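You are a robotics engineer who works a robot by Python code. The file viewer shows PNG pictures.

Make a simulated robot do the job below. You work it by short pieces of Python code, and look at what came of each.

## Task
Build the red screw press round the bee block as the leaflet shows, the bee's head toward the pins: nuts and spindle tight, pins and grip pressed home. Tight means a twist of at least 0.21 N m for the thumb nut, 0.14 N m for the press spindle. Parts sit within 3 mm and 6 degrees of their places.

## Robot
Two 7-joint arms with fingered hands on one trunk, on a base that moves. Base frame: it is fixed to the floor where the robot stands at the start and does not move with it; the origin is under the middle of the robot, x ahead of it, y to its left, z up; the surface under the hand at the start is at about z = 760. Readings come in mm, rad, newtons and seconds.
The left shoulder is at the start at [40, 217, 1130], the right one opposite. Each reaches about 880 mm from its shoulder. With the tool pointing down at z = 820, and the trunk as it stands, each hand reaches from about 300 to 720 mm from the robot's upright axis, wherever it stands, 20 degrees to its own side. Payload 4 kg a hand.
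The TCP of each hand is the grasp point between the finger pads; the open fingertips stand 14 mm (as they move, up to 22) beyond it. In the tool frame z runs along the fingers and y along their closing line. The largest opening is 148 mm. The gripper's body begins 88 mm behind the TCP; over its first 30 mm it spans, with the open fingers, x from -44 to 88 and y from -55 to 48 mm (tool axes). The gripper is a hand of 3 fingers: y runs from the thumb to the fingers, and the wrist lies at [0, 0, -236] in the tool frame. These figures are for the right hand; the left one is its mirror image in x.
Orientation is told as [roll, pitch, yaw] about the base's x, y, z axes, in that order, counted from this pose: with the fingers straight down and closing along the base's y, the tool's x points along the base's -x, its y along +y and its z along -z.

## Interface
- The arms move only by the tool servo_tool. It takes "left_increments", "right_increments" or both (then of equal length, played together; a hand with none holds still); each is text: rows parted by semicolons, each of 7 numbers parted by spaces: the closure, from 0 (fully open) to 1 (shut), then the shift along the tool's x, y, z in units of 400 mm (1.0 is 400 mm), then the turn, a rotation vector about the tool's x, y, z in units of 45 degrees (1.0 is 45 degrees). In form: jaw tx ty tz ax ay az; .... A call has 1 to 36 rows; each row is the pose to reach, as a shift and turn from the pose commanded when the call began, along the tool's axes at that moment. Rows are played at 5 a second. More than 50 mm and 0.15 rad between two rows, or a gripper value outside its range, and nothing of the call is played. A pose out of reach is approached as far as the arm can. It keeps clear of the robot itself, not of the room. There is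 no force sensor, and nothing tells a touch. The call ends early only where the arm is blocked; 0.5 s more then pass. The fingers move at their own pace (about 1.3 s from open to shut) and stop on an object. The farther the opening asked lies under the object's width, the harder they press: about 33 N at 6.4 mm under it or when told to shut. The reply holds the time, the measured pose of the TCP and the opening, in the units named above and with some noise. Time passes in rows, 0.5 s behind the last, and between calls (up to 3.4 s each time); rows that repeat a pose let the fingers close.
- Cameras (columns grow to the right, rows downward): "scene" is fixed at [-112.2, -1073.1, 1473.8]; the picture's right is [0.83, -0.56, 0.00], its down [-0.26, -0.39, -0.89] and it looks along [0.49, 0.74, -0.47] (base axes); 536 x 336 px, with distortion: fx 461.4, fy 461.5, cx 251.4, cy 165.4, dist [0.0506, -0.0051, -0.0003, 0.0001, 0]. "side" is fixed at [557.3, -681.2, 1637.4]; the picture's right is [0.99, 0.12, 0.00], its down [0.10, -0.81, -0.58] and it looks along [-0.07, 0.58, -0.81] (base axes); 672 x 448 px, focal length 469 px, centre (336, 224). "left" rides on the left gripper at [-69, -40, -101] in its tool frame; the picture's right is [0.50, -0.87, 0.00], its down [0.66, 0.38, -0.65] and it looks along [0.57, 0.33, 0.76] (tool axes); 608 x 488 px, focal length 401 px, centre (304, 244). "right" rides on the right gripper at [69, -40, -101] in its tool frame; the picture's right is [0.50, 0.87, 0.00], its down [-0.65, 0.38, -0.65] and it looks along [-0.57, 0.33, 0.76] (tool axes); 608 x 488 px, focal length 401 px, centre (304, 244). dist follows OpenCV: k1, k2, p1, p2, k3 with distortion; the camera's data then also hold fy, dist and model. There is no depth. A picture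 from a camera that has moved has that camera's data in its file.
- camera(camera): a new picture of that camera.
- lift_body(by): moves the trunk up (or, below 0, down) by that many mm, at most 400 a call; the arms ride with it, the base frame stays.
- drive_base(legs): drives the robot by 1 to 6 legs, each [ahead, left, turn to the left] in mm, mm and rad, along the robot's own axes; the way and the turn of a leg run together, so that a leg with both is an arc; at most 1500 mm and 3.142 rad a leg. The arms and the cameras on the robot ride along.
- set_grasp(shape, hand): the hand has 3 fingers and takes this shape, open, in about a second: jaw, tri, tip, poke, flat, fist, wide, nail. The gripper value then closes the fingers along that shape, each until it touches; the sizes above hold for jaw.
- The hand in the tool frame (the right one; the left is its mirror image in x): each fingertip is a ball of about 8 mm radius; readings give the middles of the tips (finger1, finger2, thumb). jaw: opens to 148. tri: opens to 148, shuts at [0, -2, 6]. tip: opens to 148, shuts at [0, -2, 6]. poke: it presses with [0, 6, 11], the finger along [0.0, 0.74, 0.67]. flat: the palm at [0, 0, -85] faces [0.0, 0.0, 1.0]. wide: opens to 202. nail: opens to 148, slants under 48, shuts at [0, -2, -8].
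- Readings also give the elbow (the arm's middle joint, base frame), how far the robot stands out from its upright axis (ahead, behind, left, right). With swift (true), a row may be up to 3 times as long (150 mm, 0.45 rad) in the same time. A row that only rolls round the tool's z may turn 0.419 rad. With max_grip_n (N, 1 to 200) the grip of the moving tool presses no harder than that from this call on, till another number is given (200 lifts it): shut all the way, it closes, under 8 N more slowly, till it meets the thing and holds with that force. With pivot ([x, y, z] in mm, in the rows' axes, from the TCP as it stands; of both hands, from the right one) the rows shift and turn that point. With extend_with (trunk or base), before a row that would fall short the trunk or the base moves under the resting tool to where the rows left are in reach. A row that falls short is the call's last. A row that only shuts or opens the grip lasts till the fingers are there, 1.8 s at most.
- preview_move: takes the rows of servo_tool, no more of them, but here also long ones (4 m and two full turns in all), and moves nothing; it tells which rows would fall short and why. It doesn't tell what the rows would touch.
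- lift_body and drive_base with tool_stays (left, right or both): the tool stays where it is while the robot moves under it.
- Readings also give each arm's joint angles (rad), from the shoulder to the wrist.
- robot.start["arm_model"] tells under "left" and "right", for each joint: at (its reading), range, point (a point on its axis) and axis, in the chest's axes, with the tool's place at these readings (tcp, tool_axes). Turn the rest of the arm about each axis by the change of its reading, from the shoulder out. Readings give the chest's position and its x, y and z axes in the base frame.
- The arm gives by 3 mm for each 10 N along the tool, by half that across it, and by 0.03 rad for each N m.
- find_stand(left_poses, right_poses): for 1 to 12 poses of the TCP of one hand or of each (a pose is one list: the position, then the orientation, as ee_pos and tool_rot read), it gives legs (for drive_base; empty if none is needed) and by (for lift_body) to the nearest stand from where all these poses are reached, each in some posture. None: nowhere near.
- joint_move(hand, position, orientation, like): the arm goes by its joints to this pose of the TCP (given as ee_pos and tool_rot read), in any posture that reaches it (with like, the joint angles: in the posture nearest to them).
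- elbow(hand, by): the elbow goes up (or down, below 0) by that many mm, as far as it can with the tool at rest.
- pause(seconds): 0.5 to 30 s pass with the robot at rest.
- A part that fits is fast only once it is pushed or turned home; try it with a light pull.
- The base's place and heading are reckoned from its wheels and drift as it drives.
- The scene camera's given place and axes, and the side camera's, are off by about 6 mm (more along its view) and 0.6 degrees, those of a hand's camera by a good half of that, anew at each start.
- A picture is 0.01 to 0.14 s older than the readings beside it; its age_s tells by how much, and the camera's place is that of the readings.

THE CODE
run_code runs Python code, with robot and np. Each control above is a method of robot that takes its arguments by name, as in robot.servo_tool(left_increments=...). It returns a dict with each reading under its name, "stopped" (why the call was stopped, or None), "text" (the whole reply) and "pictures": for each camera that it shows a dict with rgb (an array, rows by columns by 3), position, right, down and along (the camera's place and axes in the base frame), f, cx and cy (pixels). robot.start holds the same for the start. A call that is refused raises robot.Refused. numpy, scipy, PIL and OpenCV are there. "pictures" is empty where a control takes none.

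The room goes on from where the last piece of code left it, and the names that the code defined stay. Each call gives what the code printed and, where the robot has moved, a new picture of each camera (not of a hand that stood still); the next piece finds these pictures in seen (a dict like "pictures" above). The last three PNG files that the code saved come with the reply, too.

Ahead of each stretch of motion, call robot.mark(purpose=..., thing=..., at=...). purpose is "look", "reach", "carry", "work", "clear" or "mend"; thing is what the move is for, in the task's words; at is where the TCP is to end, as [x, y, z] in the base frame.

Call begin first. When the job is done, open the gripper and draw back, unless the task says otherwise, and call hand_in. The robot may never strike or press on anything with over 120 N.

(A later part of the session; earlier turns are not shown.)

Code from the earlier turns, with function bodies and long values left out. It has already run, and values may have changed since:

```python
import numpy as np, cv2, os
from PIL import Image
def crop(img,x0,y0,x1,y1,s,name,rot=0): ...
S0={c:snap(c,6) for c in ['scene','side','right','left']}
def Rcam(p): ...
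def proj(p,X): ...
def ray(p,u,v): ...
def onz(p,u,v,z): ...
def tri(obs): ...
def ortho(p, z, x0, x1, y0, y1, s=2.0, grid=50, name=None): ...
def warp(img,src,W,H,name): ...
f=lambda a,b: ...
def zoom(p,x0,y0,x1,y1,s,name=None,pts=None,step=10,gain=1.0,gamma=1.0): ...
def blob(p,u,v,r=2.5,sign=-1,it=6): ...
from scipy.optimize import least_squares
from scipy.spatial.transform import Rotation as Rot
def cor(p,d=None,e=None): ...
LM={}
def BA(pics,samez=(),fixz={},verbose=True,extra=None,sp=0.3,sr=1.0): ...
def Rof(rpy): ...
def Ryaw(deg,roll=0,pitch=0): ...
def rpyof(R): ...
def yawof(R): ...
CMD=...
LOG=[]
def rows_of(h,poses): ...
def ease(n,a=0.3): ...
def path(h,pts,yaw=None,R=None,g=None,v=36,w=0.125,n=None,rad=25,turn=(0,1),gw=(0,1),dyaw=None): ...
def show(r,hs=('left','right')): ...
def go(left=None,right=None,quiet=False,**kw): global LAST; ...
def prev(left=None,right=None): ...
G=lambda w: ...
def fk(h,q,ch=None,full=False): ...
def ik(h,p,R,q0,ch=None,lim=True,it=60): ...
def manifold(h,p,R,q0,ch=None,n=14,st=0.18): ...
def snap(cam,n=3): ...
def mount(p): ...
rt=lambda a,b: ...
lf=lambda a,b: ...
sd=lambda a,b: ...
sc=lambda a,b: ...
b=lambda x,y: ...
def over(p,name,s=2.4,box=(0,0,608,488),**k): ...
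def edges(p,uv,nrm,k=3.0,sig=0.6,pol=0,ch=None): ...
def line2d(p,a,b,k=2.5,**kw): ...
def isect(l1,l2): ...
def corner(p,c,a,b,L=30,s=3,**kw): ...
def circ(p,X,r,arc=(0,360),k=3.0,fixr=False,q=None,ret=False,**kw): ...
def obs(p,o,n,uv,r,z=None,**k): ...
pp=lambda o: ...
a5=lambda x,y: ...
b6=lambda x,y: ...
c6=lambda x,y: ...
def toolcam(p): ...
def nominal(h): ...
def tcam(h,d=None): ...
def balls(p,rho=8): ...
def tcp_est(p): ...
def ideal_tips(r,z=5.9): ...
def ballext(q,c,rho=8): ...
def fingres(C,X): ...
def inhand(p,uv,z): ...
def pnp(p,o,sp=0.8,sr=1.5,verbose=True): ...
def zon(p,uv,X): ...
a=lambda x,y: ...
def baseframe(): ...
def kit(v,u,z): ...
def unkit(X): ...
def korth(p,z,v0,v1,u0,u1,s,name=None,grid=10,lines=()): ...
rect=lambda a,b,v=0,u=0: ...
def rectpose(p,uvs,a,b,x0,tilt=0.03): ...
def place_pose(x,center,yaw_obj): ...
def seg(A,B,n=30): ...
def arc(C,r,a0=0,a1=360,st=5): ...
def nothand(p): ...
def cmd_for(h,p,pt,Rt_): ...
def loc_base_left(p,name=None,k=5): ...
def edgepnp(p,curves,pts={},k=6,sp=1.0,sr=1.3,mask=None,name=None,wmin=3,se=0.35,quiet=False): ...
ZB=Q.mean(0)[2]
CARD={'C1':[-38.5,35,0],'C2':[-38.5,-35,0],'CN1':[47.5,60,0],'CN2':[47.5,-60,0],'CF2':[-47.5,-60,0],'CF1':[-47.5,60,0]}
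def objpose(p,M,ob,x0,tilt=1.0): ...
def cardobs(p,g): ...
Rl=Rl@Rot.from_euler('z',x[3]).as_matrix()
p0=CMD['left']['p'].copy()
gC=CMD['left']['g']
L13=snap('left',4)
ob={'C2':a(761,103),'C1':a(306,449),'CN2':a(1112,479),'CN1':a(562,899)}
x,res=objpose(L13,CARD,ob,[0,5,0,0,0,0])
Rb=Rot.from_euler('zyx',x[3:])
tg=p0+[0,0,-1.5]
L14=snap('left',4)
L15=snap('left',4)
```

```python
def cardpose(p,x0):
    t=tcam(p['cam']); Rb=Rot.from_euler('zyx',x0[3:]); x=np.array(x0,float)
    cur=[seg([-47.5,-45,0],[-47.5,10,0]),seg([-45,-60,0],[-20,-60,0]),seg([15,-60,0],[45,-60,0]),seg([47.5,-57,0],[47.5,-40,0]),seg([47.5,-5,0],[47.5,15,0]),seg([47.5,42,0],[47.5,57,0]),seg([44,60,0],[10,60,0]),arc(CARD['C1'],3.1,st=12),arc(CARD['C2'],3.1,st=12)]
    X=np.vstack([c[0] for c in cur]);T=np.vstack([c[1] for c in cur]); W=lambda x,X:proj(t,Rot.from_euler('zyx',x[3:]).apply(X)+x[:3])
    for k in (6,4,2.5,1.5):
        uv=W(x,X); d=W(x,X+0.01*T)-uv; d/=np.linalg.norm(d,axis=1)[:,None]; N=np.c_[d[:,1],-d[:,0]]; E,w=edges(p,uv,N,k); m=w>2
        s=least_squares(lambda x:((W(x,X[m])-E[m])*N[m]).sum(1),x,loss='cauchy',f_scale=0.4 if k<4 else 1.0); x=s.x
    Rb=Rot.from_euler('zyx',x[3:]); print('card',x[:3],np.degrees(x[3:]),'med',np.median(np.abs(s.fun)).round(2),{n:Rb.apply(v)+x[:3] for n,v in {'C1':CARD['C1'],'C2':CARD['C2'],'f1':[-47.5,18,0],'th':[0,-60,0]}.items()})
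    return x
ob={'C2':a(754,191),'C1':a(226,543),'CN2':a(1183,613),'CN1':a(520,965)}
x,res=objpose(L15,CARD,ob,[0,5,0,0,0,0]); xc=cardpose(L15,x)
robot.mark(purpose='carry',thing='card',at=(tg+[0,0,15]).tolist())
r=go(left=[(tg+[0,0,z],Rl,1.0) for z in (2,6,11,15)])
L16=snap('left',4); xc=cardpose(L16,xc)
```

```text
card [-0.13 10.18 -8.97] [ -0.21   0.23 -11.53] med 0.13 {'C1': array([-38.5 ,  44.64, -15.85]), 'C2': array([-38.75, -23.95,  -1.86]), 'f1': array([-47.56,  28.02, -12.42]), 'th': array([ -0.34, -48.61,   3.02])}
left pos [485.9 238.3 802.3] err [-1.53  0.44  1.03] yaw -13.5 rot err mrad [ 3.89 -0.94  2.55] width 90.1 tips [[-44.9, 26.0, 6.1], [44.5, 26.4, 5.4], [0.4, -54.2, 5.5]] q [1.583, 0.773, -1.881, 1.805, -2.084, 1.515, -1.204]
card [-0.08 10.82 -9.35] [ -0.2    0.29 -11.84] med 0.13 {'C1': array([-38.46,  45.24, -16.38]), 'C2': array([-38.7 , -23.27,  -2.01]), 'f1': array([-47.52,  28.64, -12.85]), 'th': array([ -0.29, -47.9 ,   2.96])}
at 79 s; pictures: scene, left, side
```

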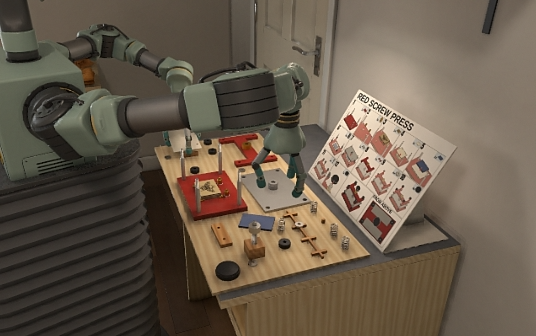

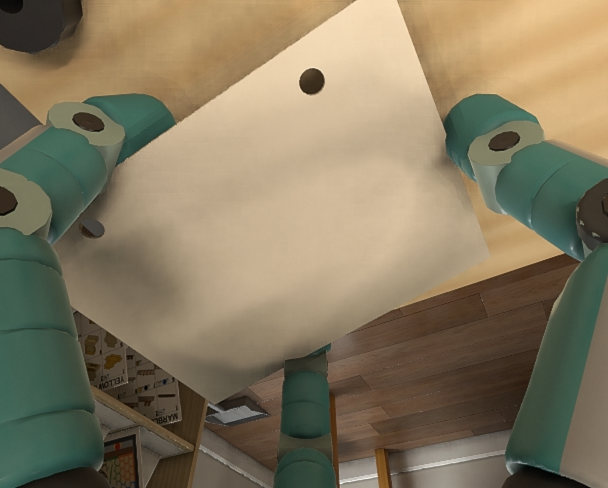

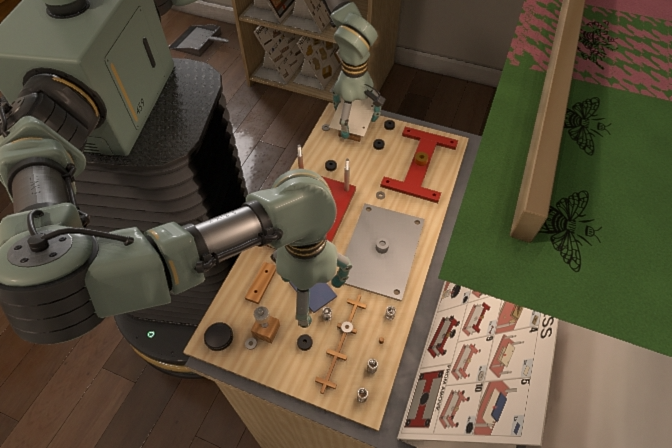

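```python
def card_target(xc,zc):
    Rb=Rot.from_euler('zyx',xc[3:]); c1=Rb.apply(CARD['C1'])+xc[:3]; c2=Rb.apply(CARD['C2'])+xc[:3]
    Rt_=Ryaw(0); d=Rt_@(c1-c2); w=LM['W1']-LM['W2']; Rt_=Ryaw(np.degrees(np.arctan2(w[1],w[0])-np.arctan2(d[1],d[0])))
    return np.array([*LM['W2'][:2],zc])-Rt_@c2,Rt_
pt,Rt_=card_target(xc,814); print(pt,yawof(Rt_))
pt=pt+[1.6,2.5,-0.3]; p0=CMD['left']['p'].copy()
robot.mark(purpose='carry',thing='card',at=(pt-[0,0,12]).tolist())
pl=path('left',[[p0[0],p0[1],920],[pt[0],pt[1],920],pt],R=Rt_,rad=50,v=30); print(len(pl))
r=go(left=pl)
L17=snap('left',4); xc=cardpose(L17,xc); over(L17,'b.png');
```

```text
[414.28 -74.45 811.99] -14.015136732911115
22
left pos [415.2 -74.3 813.9] err [-0.68 -2.35  2.21] yaw -13.9 rot err mrad [-0.98  4.36  1.61] width 89.1 tips [[-43.9, 25.7, 5.1], [44.5, 26.4, 5.4], [0.4, -54.2, 5.5]] q [1.534, 0.04, -1.784, 1.689, -2.121, 1.625, -0.641]
card [-0.2  11.13 -9.57] [ -0.34   0.46 -11.9 ] med 0.11 {'C1': array([-38.49,  45.66, -16.53]), 'C2': array([-38.91, -22.83,  -2.1 ]), 'f1': array([-47.59,  29.1 , -12.97]), 'th': array([ -0.56, -47.58,   2.81])}
at 84 s; pictures: scene, left, side, b.png
```

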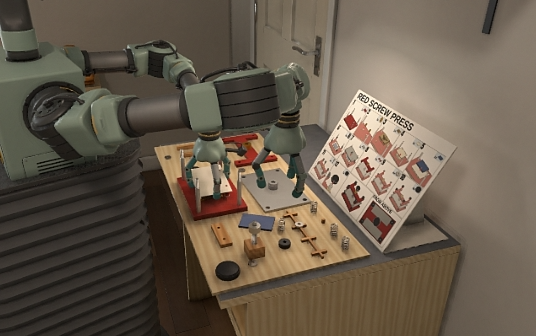

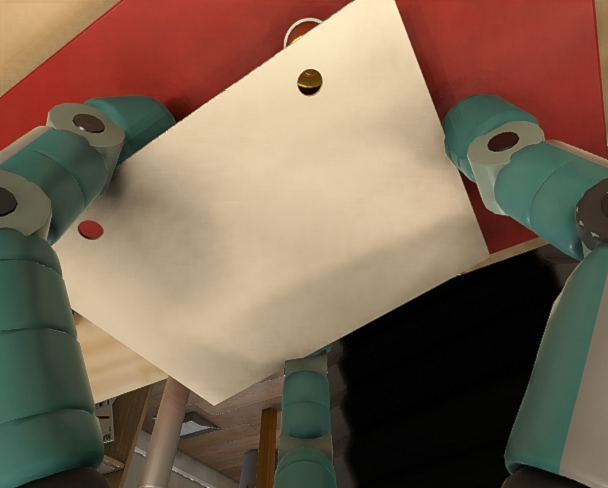

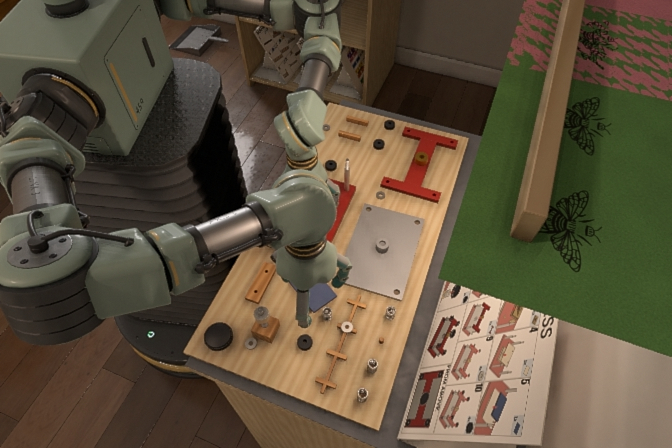

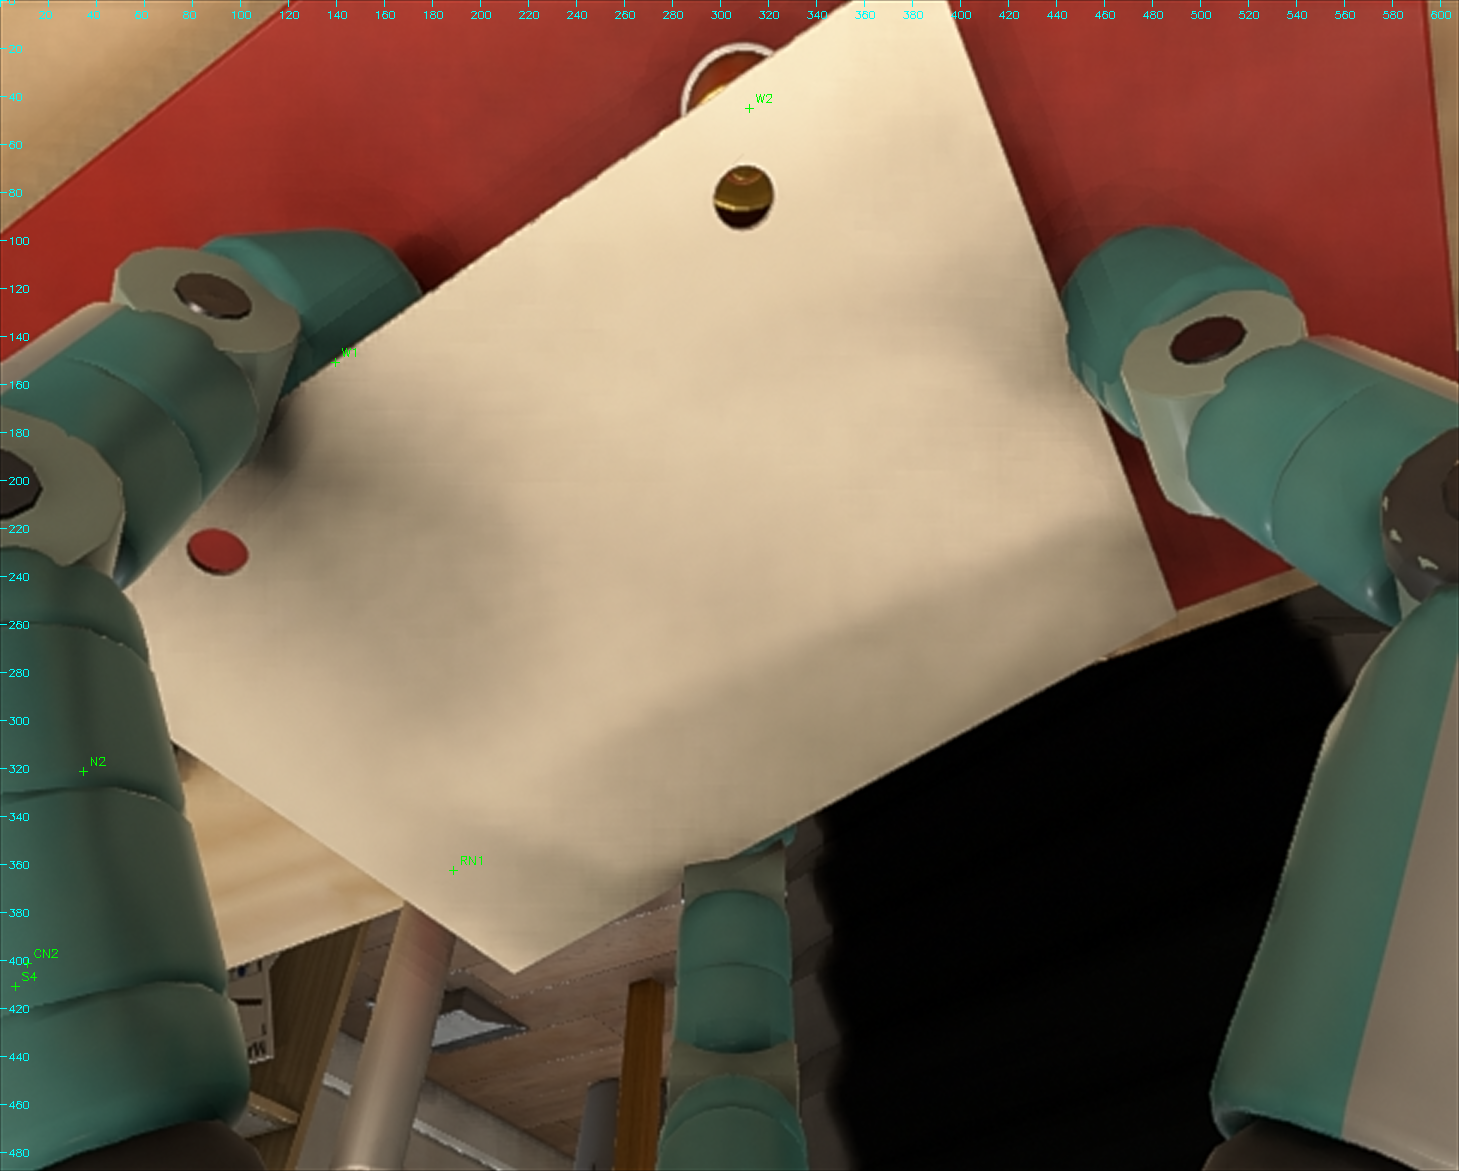

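```python
o={}; obs(L17,o,'W2',a(743,106),7.95,arc=(-25,75),pol=-1,k=4,fixr=True) if False else None
cur=[seg(kit(75,-20,ZB),kit(75,40,ZB)),seg(kit(25,-110,ZB),kit(-35,-110,ZB)),seg(kit(-75,-90,ZB),kit(-75,-66,ZB)),arc(LM['W2'],7.95,-50,50)]
L17.pop('e',None); edgepnp(L17,cur,k=7,mask=nothand(L17),name='b.png')
t,Rt=tcp_est(L17); print(t,t-CMD['left']['p'],yawof(Rt))
Rb=Rot.from_euler('zyx',xc[3:])
for n in ['C1','C2']:
    X=t+Rt@(Rb.apply(CARD[n])+xc[:3]); print(n,X,unkit(X))
print(unkit(LM['W1']),unkit(LM['W2']))
pts=list(proj(cor(L17),arc([*LM['W2'][:2],ZB+15],7,st=10)[0]))+list(proj(cor(L17),arc([*LM['W2'][:2],ZB+21],1.7,st=20)[0]))
zoom(L17,270,5,350,105,11,'a.png',pts);
```

```text
e [ 0.44 -0.42 -0.37  0.38 -0.92  0.  ] [(0, 17, 0.23), (1, 22, 0.01), (2, 18, 0.11), (3, 20, -0.27)] {}
[414.93 -74.9  812.8 ] [-0.95 -2.95  1.11] -13.898281702395487
C1 [463.33 -39.78 829.04] [38.91 33.84]
C2 [ 447.22 -106.4   814.84] [ 39.16 -34.71]
[38.18 35.27] [ 38.16 -34.95]
at 84 s; pictures: b.png, a.png
```

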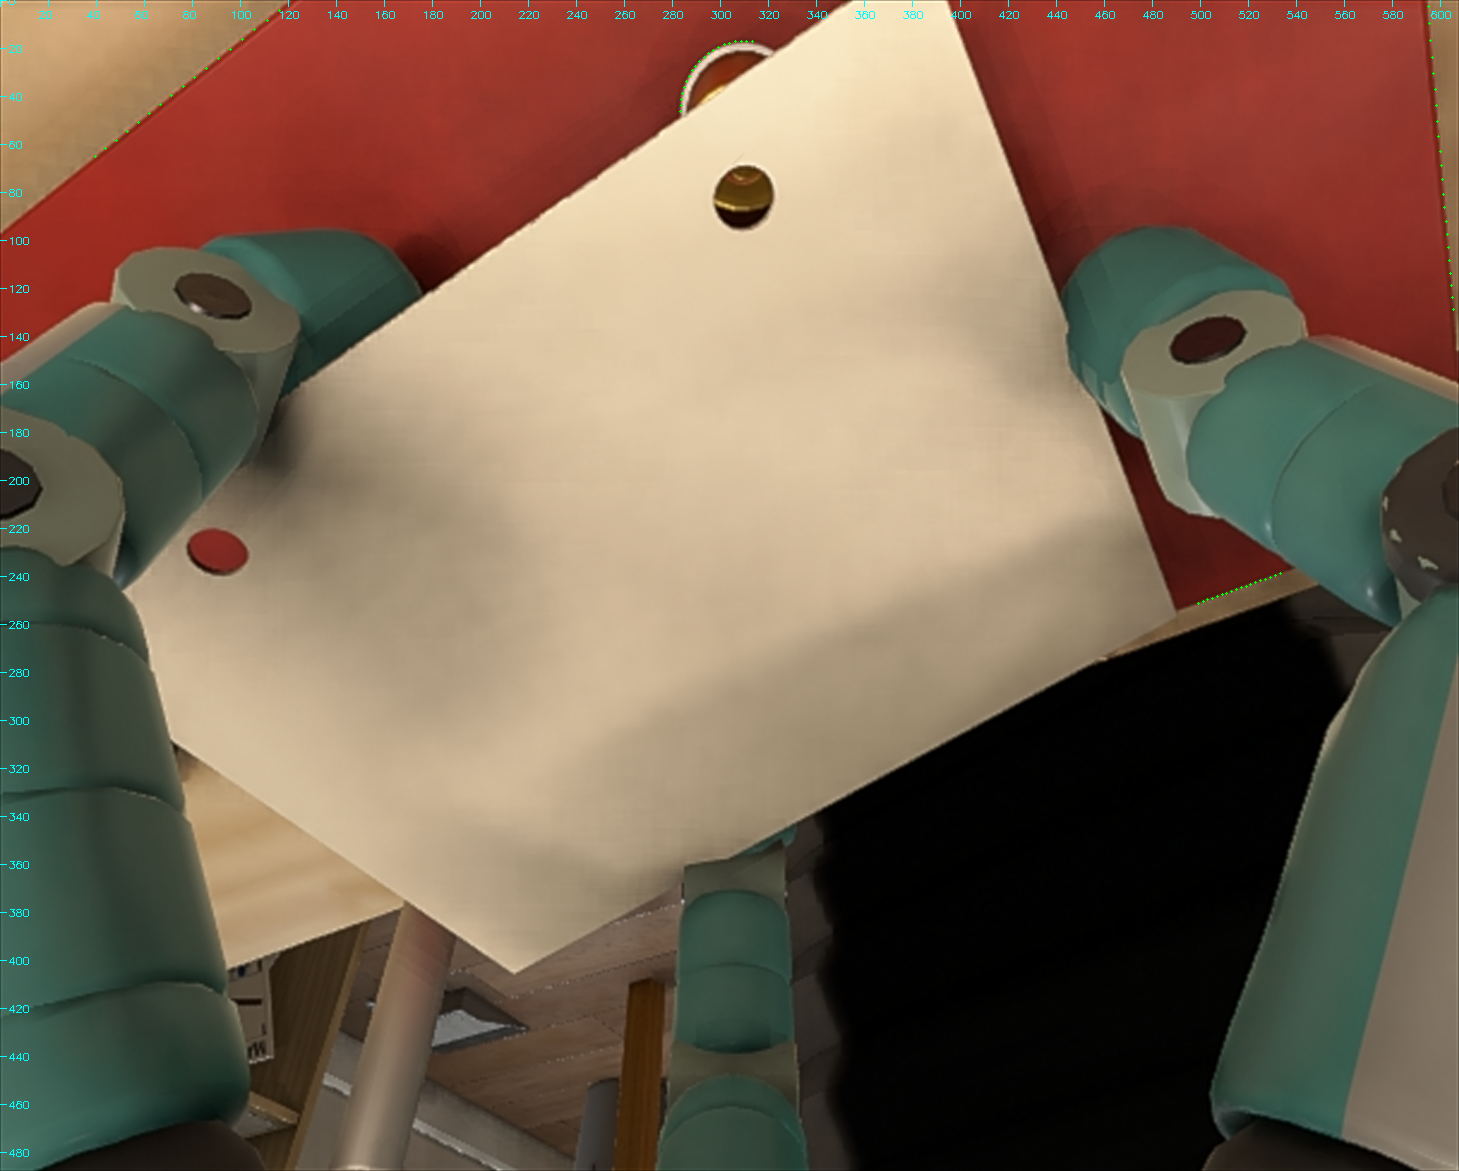

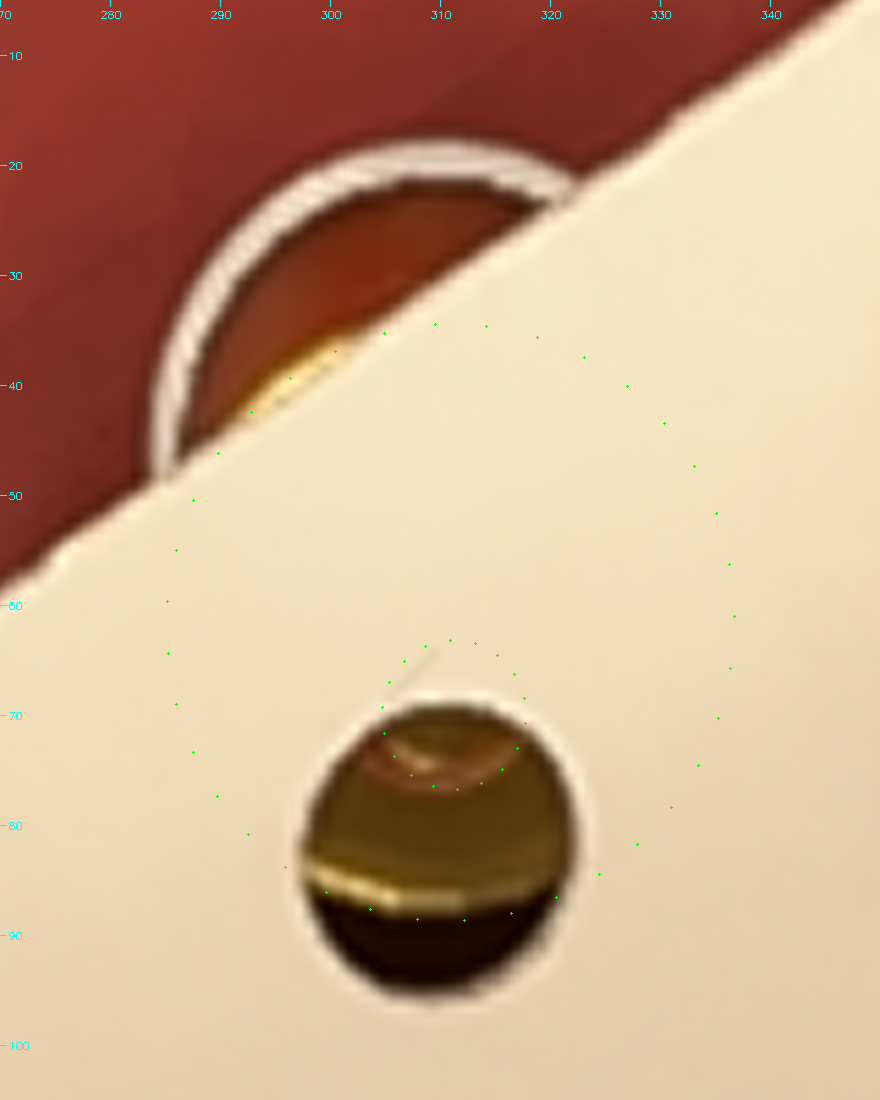

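```python
pt,Rt_=card_target(xc,807.0); pc,Rc=cmd_for('left',L17,pt,Rt_); print(pc-CMD['left']['p'])
robot.mark(purpose='carry',thing='card',at=pc.tolist())
r=go(left=[(pc+[0,0,z],Rc,1.0) for z in (5,2,0)])
L18=snap('left',4); xc=cardpose(L18,xc)
cur=[seg(kit(75,-20,ZB),kit(75,40,ZB)),seg(kit(25,-110,ZB),kit(-15,-110,ZB)),seg(kit(-75,-90,ZB),kit(-75,-66,ZB)),arc(LM['W2'],7.95,-35,35)]
edgepnp(L18,cur,k=6,mask=nothand(L18))
t,Rt=tcp_est(L18); print(t,t-CMD['left']['p'],yawof(Rt)); Rb=Rot.from_euler('zyx',xc[3:])
for n in ['C1','C2']:
    X=t+Rt@(Rb.apply(CARD[n])+xc[:3]); print(n,X,unkit(X))
pts=list(proj(cor(L18),arc([*LM['W2'][:2],ZB+15],7,st=10)[0]))+list(proj(cor(L18),arc([*LM['W2'][:2],ZB+21],1.7,st=20)[0]))
zoom(L18,270,5,350,105,11,'a.png',pts);
```

```text
[-0.87  0.16 -7.89]
left pos [413.9 -72.  805.1] err [-1.11 -0.21  1.3 ] yaw -14.4 rot err mrad [ 3.43  3.56 -2.71] width 89.1 tips [[-43.9, 25.7, 5.1], [44.5, 26.4, 5.4], [0.9, -52.4, 6.7]] q [1.524, 0.037, -1.799, 1.689, -2.133, 1.618, -0.639]
card [-0.22 11.12 -9.6 ] [ -0.36   0.4  -11.83] med 0.11 {'C1': array([-38.5 ,  45.67, -16.56]), 'C2': array([-38.94, -22.84,  -2.21]), 'f1': array([-47.61,  29.1 , -13.03]), 'th': array([ -0.6, -47.6,   2.7])}
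e [-0.19 -0.39  0.62  0.17 -0.55  0.29] [(0, 16, 0.09), (2, 15, 0.11), (3, 9, -0.48)] {}
[414.33 -71.6  804.64] [-0.68  0.19  0.84] -14.459490057537272
C1 [462.98 -37.1  821.51] [37.93 36.36]
C2 [ 446.33 -103.45  806.7 ] [ 37.58 -32.06]
at 85 s; pictures: scene, left, side, a.png
```

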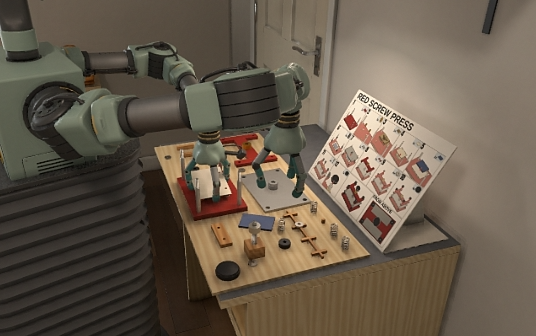

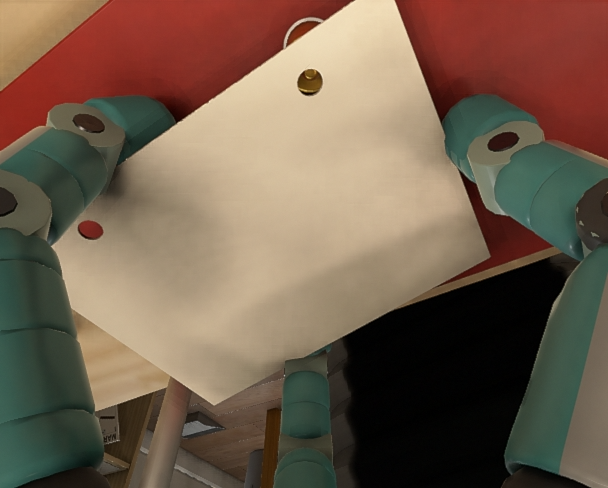

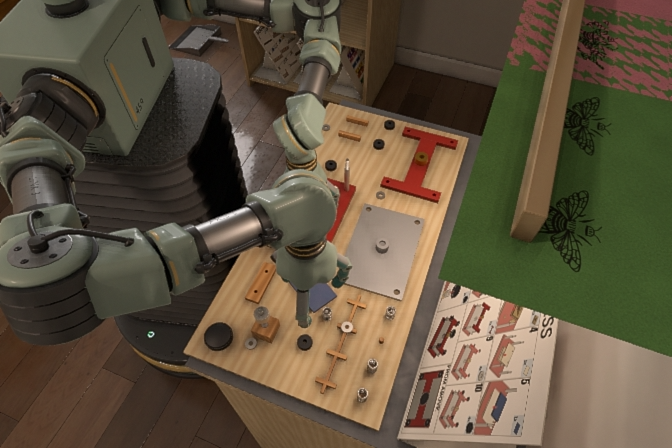

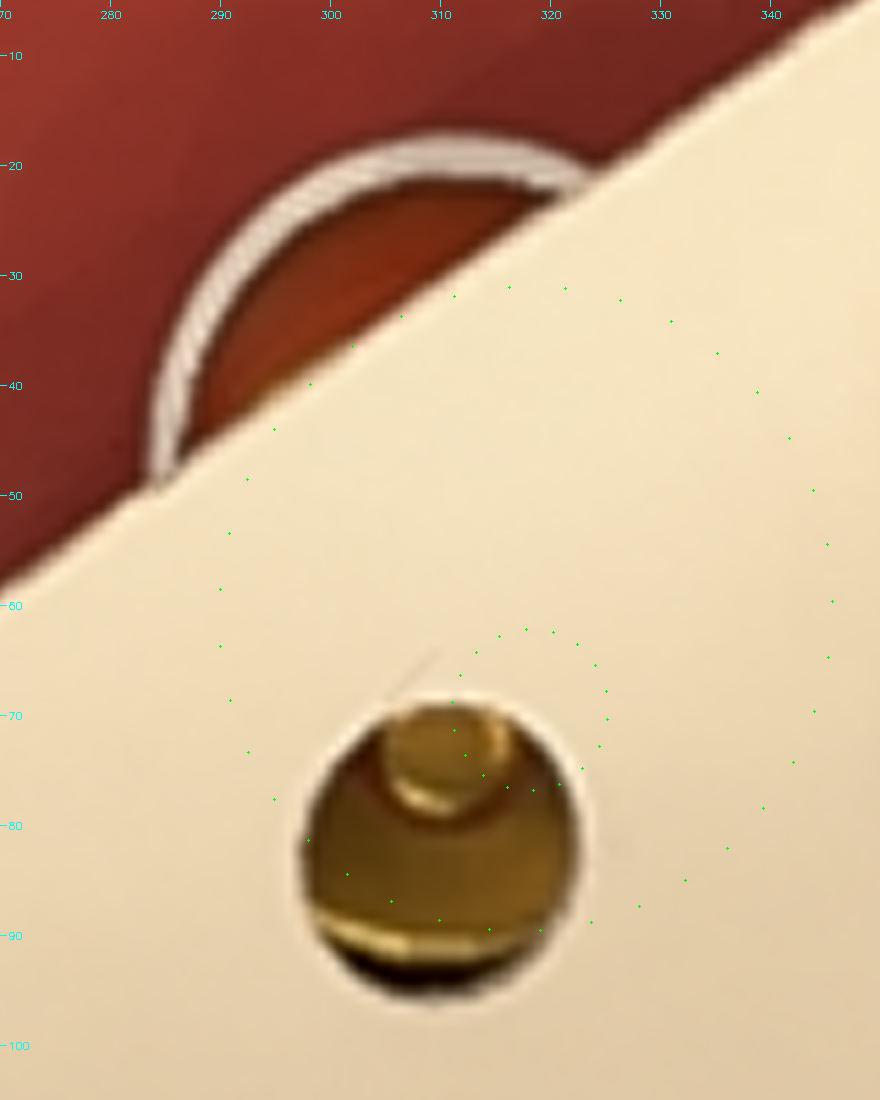

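```python
LM['PT2']=np.array([*LM['W2'][:2],ZB+21]); LM['PT1']=np.array([*LM['W1'][:2],ZB+21])
L18.pop('e'); pnp(L18,{'PT2':(310.3,72.7)},sp=1.5)
edgepnp(L18,cur,{'PT2':(310.3,72.7)},k=4,sp=1.5,mask=nothand(L18))
t,Rt=tcp_est(L18); print(t,t-CMD['left']['p'],yawof(Rt)); Rb=Rot.from_euler('zyx',xc[3:])
for n in ['C1','C2']:
    X=t+Rt@(Rb.apply(CARD[n])+xc[:3]); print(n,X,unkit(X))
for rr,c in LOG[-14:]: print(rr['clock'],np.array(rr['left_ee_pos'])-c['left']['p'],rr['chest position'])
```

```text
e [ 1.7  -0.71 -0.32 -0.08 -0.15 -0.06] {'PT2': [0.0, -0.0]}
e [ 1.73 -0.76 -0.12 -1.4   0.74  0.9 ] [(0, 17, -0.0), (2, 18, -0.12), (3, 14, -1.25)] {'PT2': [0.4, 0.5]}
[413.76 -73.5  804.82] [-1.25 -1.71  1.02] -14.482552547003095
C1 [462.39 -39.02 821.79] [37.82 34.35]
C2 [ 445.74 -105.37  806.95] [ 37.47 -34.06]
57.5 [-0.61 -0.9   0.68] [5.0, -2.9, 1130.4]
59.1 [-0.71 -1.67  4.1 ] [3.7, -1.6, 1130.9]
60.5 [-1.05 -1.04  1.4 ] [4.2, -1.8, 1130.9]
62.2 [ 0.15 -0.64  3.2 ] [4.1, -1.5, 1130.9]
66.5 [-1.2 -0.5  1.2] [5.7, -0.4, 1127.5]
68.5 [-0.87 -0.76  1.1 ] [5.7, -0.5, 1127.5]
71.5 [-0.87 -0.76  1.1 ] [5.7, -0.5, 1127.5]
73.7 [-2.03 -1.26  0.03] [5.7, -0.4, 1127.5]
75.4 [-2.03 -0.76  2.43] [5.7, -0.4, 1127.5]
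77.0 [-1.53 -0.96  0.43] [5.7, -0.4, 1127.5]
78.2 [-1.53 -0.86  0.33] [5.7, -0.4, 1127.5]
79.5 [-1.53  0.44  1.03] [5.6, -0.5, 1127.5]
84.2 [-0.68 -2.35  2.21] [4.9, -1.8, 1128.9]
85.2 [-1.11 -0.21  1.3 ] [4.9, -1.7, 1128.9]
at 85 s; pictures: none, as the robot has not moved
```

```python
pt,Rt_=card_target(xc,803.5); pc,Rc=cmd_for('left',L18,pt,Rt_); print(pc-CMD['left']['p'])
robot.mark(purpose='carry',thing='card',at=pc.tolist())
r=go(left=[(pc+[0,0,z],Rc,1.0) for z in (3.2,2.2,1,0)])
L19=snap('left',4); xc=cardpose(L19,xc)
zoom(L19,270,5,350,105,11,'a.png');
```

```text
[ 0.28 -1.21 -3.53]
left pos [413.4 -72.9 801.9] err [-1.89  0.1   1.63] yaw -14.0 rot err mrad [ 0.27 -1.05 -0.01] width 89.0 tips [[-43.9, 25.7, 5.1], [44.5, 26.4, 5.4], [0.9, -52.4, 6.7]] q [1.513, 0.038, -1.798, 1.688, -2.142, 1.606, -0.625]
card [ 0.34 11.26 -9.51] [ -0.49   0.01 -11.84] med 0.14 {'C1': array([-37.86,  45.84, -16.75]), 'C2': array([-38.45, -22.67,  -2.39]), 'f1': array([-47.01,  29.27, -13.28]), 'th': array([ -0.17, -47.46,   2.8 ])}
at 86 s; pictures: scene, left, side, a.png
```

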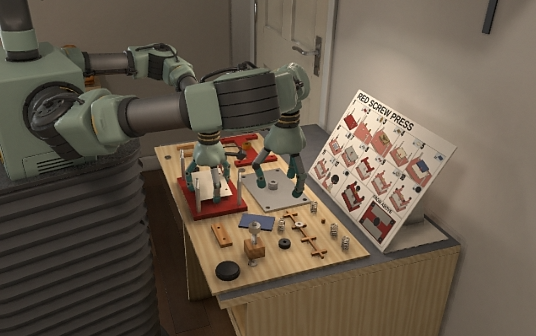

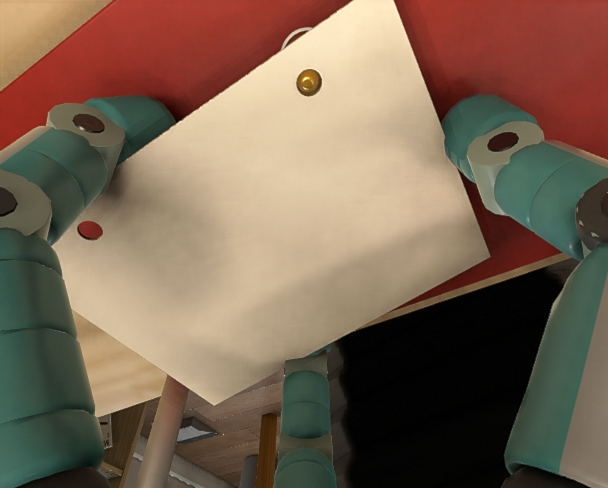

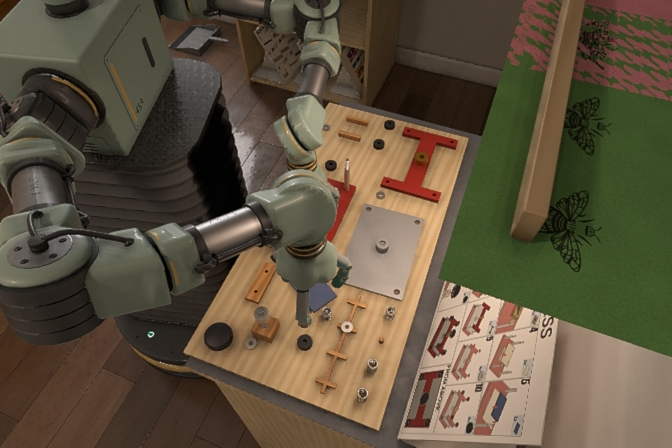

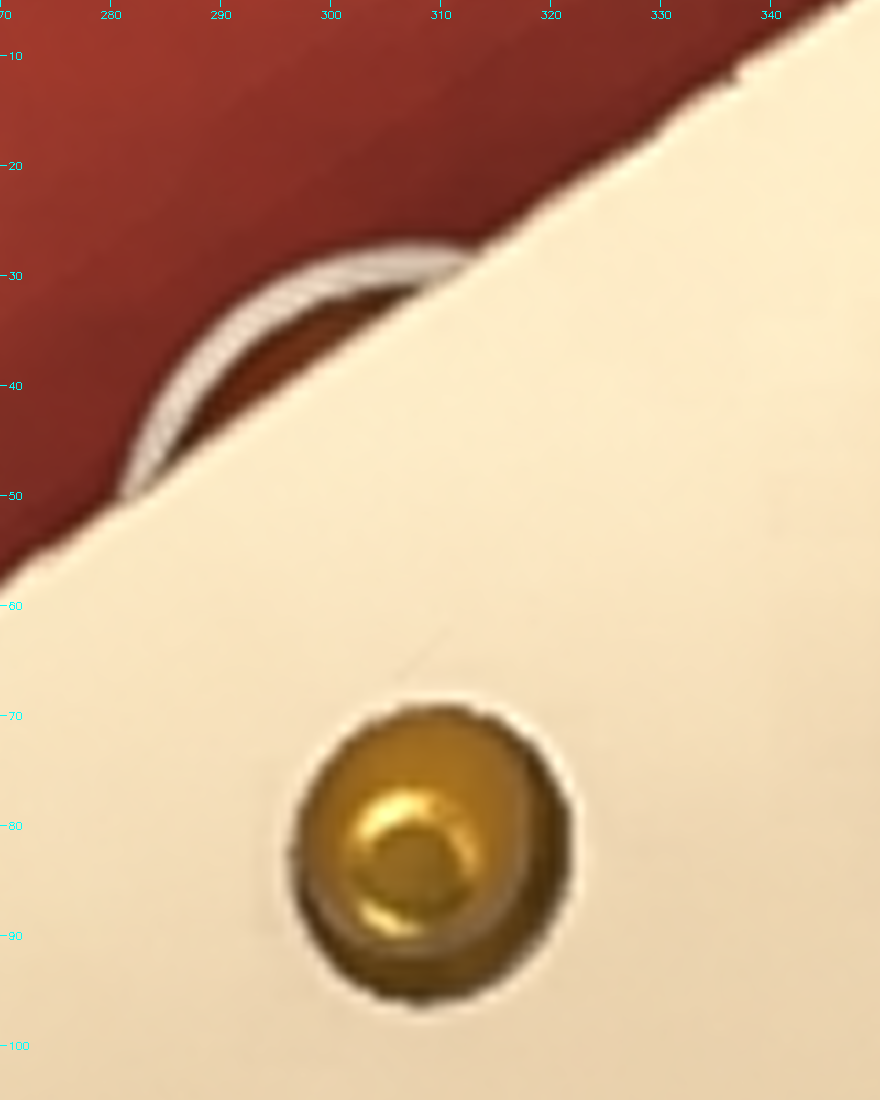

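```python
pnp(L19,{'PT2':(307.7,83.8)},sp=1.5)
cur=[seg(kit(75,-20,ZB),kit(75,40,ZB)),seg(kit(-75,-90,ZB),kit(-75,-35,ZB)),arc(LM['W2'],7.95,-25,25)]
edgepnp(L19,cur,{'PT2':(307.7,83.8)},k=4,sp=1.5,mask=nothand(L19))
t,Rt=tcp_est(L19); print(t,t-CMD['left']['p'],yawof(Rt)); Rb=Rot.from_euler('zyx',xc[3:])
for n in ['C1','C2']:
    X=t+Rt@(Rb.apply(CARD[n])+xc[:3]); print(n,X,unkit(X))
pt,Rt_=card_target(xc,801.0); pc,Rc=cmd_for('left',L19,pt,Rt_); print(pc-CMD['left']['p'],yawof(Rc)-yawof(CMD['left']['R']))
robot.mark(purpose='carry',thing='card',at=pc.tolist())
r=go(left=[(pc+[0,0,1.2],Rc,1.0),(pc,Rc,1.0),(pc,Rc,G(97)),(pc,Rc,G(101)),(pc,Rc,G(105)),(pc,Rc,G(109))])
L20=snap('left',4); zoom(L20,0,0,608,488,2.4,'b.png',step=20);
```

```text
e [ 1.18 -1.11 -0.42 -0.12 -0.11 -0.04] {'PT2': [0.0, -0.0]}
e [ 1.18 -1.04 -0.54 -1.36  0.62  0.79] [(0, 19, 0.0), (1, 27, -0.13), (2, 10, -1.13)] {'PT2': [0.4, 0.5]}
[414.1  -75.29 801.04] [-1.19 -2.29  0.76] -13.959104569098374
C1 [461.82 -39.85 817.82] [37.46 33.41]
C2 [ 445.93 -106.56  803.77] [ 37.94 -35.17]
[ 0.44  0.37 -2.43] -0.34974564280507536
left pos [414.5 -73.7 799. ] err [-1.23 -1.07  1.16] yaw -14.5 rot err mrad [ 0.27  0.84 -2.9 ] width 111.3 tips [[-58.1, 32.6, 6.4], [53.6, 31.5, 5.6], [0.2, -62.2, 5.9]] q [1.513, 0.035, -1.803, 1.677, -2.135, 1.607, -0.644]
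at 89 s; pictures: scene, left, side, b.png
```

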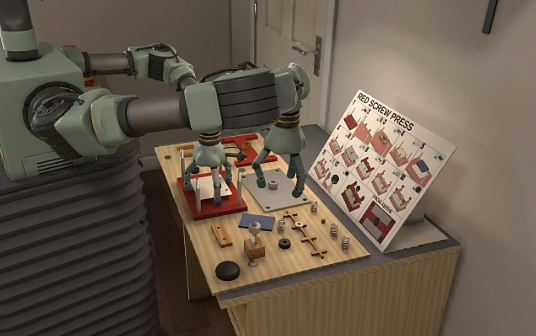

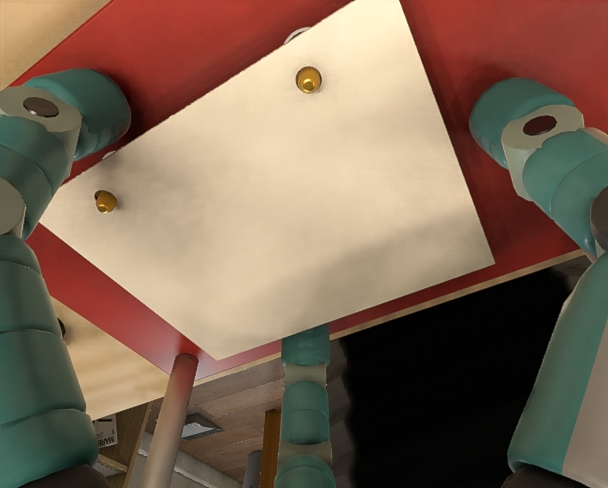

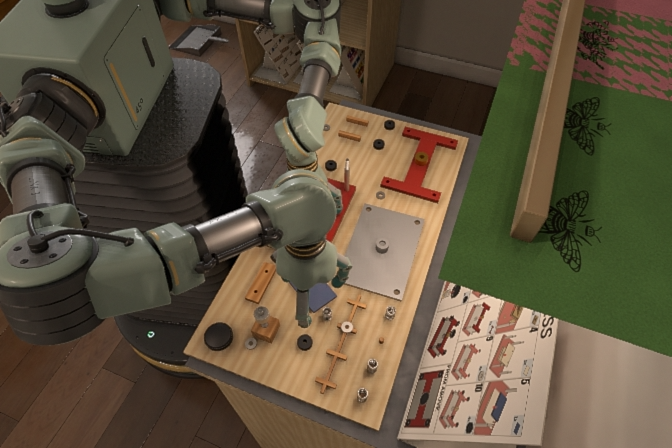

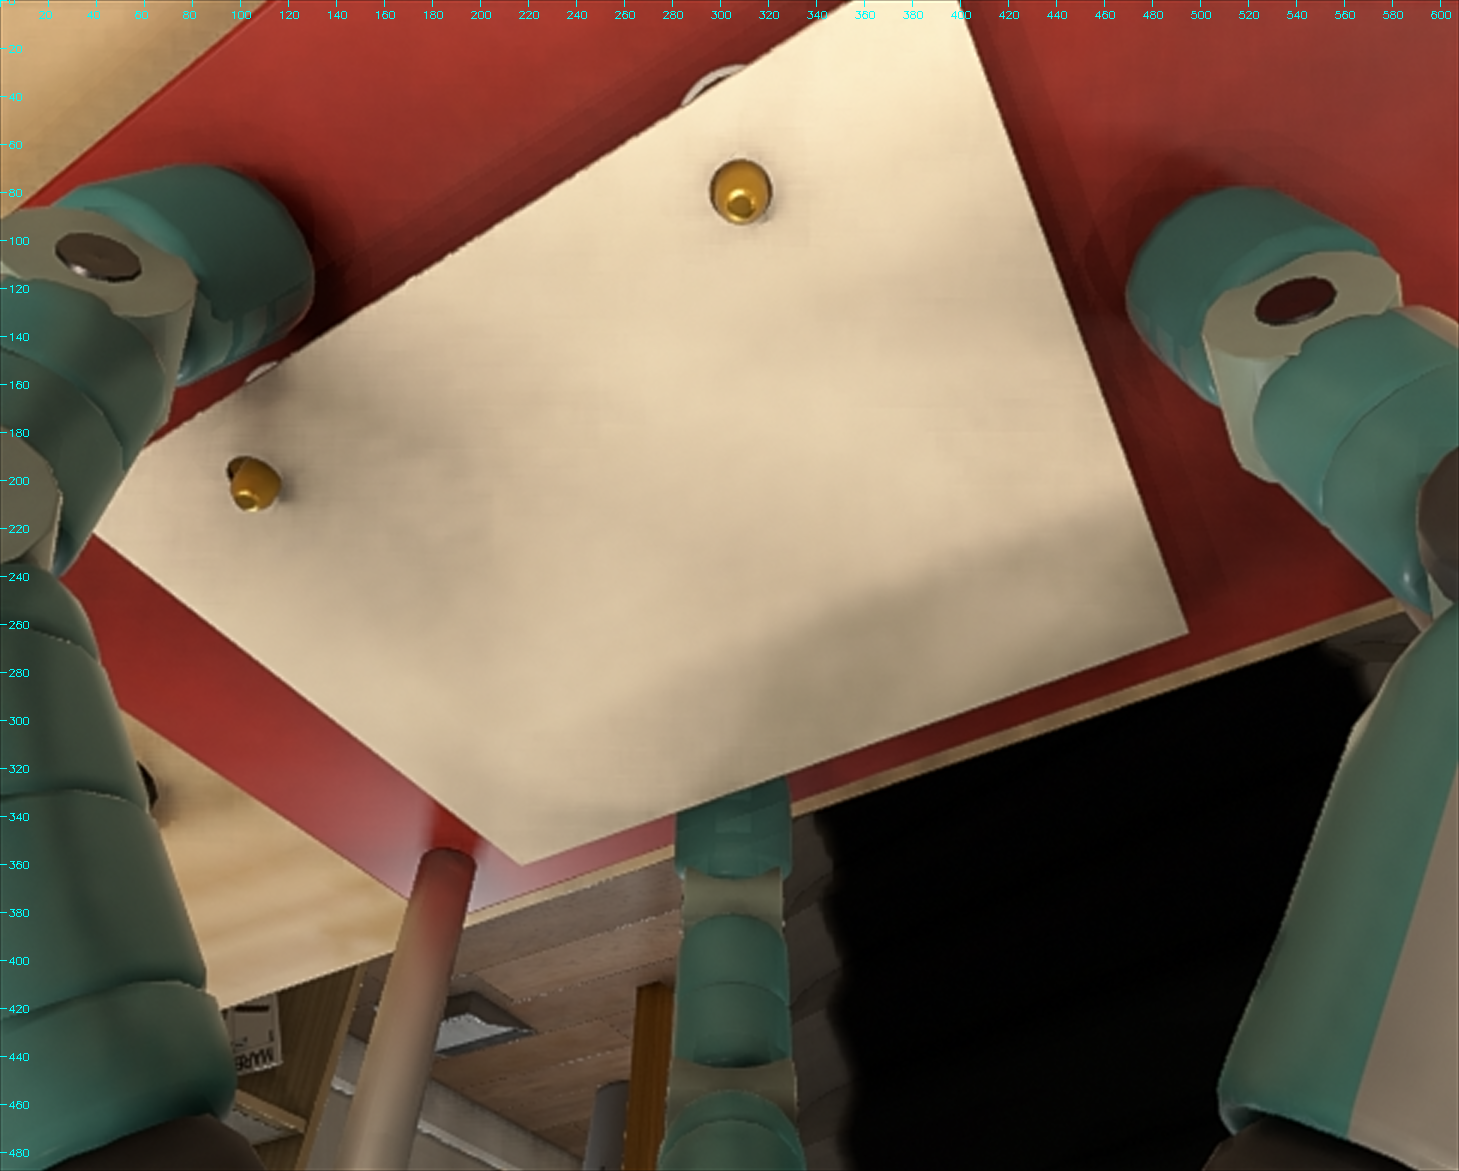

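```python
ob={'C2':a(741,191),'CN2':a(1189,633),'CN1':a(522,865),'C1':a(250,477)}
x,res=objpose(L20,CARD,ob,[0,5,0,0,0,0]); xc=cardpose(L20,x)
pnp(L20,{'PT2':(308.8,85.5)},sp=1.5)
cur=[seg(kit(75,-20,ZB),kit(75,40,ZB)),seg(kit(-75,-90,ZB),kit(-75,5,ZB)),seg(kit(-75,55,ZB),kit(-75,90,ZB)),seg(kit(-60,110,ZB),kit(-10,110,ZB))]
edgepnp(L20,cur,{'PT2':(308.8,85.5)},k=4,sp=1.5,mask=nothand(L20))
t,Rt=tcp_est(L20); print(t,t-CMD['left']['p'],yawof(Rt)); Rb=Rot.from_euler('zyx',xc[3:])
for n in CARD:
    X=t+Rt@(Rb.apply(CARD[n])+xc[:3]); print(n,X[2]-ZB,unkit(X))
Image.fromarray(np.hstack([zoom(L20,80,175,130,225,14),zoom(L20,285,55,335,105,14)])).save('a.png')
```

```text
card [-0.87 12.04 -1.59] [-0.31 -0.09  0.16] med 0.11 {'C1': array([-39.18,  47.25,  -1.56]), 'C2': array([-39.57, -22.75,  -1.75]), 'f1': array([-48.28,  30.29,  -1.62]), 'th': array([ -1.2 , -47.96,  -1.76])}
e [ 1.45 -0.61 -0.25 -0.07 -0.13 -0.05] {'PT2': [0.0, -0.0]}
e [ 1.56 -1.17  1.5  -1.77  1.53 -0.72] [(0, 19, -0.12), (1, 29, -0.0), (2, 30, -0.25), (3, 30, 0.12)] {'PT2': [0.2, 0.2]}
[414.16 -74.44 799.03] [-1.57 -1.81  1.18] -14.55584858919956
C1 16.46939899706308 [39.23 35.17]
C2 16.64324339735174 [ 38.69 -34.83]
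CN1 16.412216780206336 [-46.57  60.84]
CN2 16.710235752129734 [-47.51 -59.15]
CF2 16.704817361998835 [ 47.49 -59.9 ]
CF1 16.406798390075437 [48.43 60.1 ]
at 89 s; pictures: a.png
```

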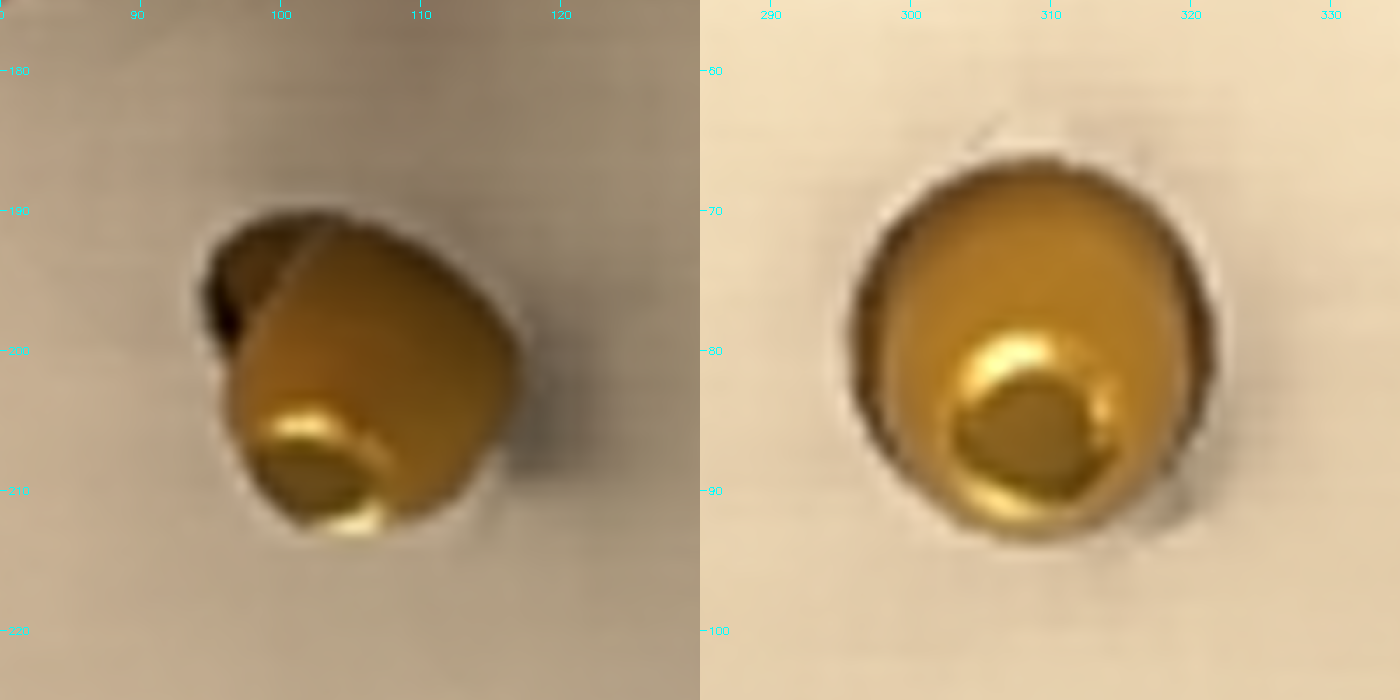

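```python
# leaflet plane from its corners in the scene and start pictures
cs=[(290+415/6,80+55/6),(290+1005/6,80+398/6),(290+557/6,80+1037/6),(290+105/6,80+552/6)]
g=lambda a_,b_:(340-a_/3.5,480-b_/3.5)
sdc=lambda a_,b_:(570-b_/6,270+a_/6)
TL=tri([(cor(S0['scene']),*cs[0]),(cor(S0['right']),*g(293,30))]); BR=tri([(cor(S0['scene']),*cs[2]),(cor(S0['right']),*g(845,1220)),(cor(S0['side']),*sdc(1015,1035))]); BL=tri([(cor(S0['scene']),*cs[3]),(cor(S0['right']),*g(55,668))]); TR=tri([(cor(S0['scene']),*cs[1]),(cor(S0['side']),*sdc(1053,175))])
print(TL,TR,BR,BL,sep='\n')
LO=TL[0]; LX=(BR[0]-BL[0]); LY=(BL[0]-TL[0]); print(np.linalg.norm(LX),np.linalg.norm(LY))
def leaf(p,x0,x1,y0,y1,s):
    Wd=np.linalg.norm(LX);Hd=np.linalg.norm(LY); W=int((x1-x0)*Wd*s);H=int((y1-y0)*Hd*s); jj,ii=np.meshgrid(np.arange(W),np.arange(H))
    X=LO+(x0+jj/s/Wd)[...,None]*LX+(y0+ii/s/Hd)[...,None]*LY; uv=proj(cor(p),X).astype(np.float32)
    return cv2.remap(np.asarray(p['rgb'],np.float32),uv[...,0]-.5,uv[...,1]-.5,cv2.INTER_CUBIC).clip(0,255).astype(np.uint8)
Image.fromarray(np.vstack([leaf(p,0.58,1.0,0.17,0.40,7) for p in (S0['scene'],S0['side'],S0['right'])])).save('a.png')
Image.fromarray(np.hstack([leaf(p,0.02,0.22,0.45,0.70,8) for p in (S0['scene'],S0['right'])])).save('b.png')
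```

```text
(array([ 897.81, -138.12, 1023.73]), [array([ 0. , -0.2]), array([ 0. , -0.4])])
(array([ 786.24, -549.08, 1026.74]), [array([0.1, 0. ]), array([-0.1, -0.1])])
(array([ 641.91, -510.4 ,  764.76]), [array([-0.1,  0. ]), array([-0.5, -0.6]), array([ 0.4, -0.4])])
(array([ 747.73, -102.03,  767.2 ]), [array([ 0.1, -0.1]), array([ 0.1, -0.1])])
421.86776463469135 299.38847605378044
at 89 s; pictures: a.png, b.png
```

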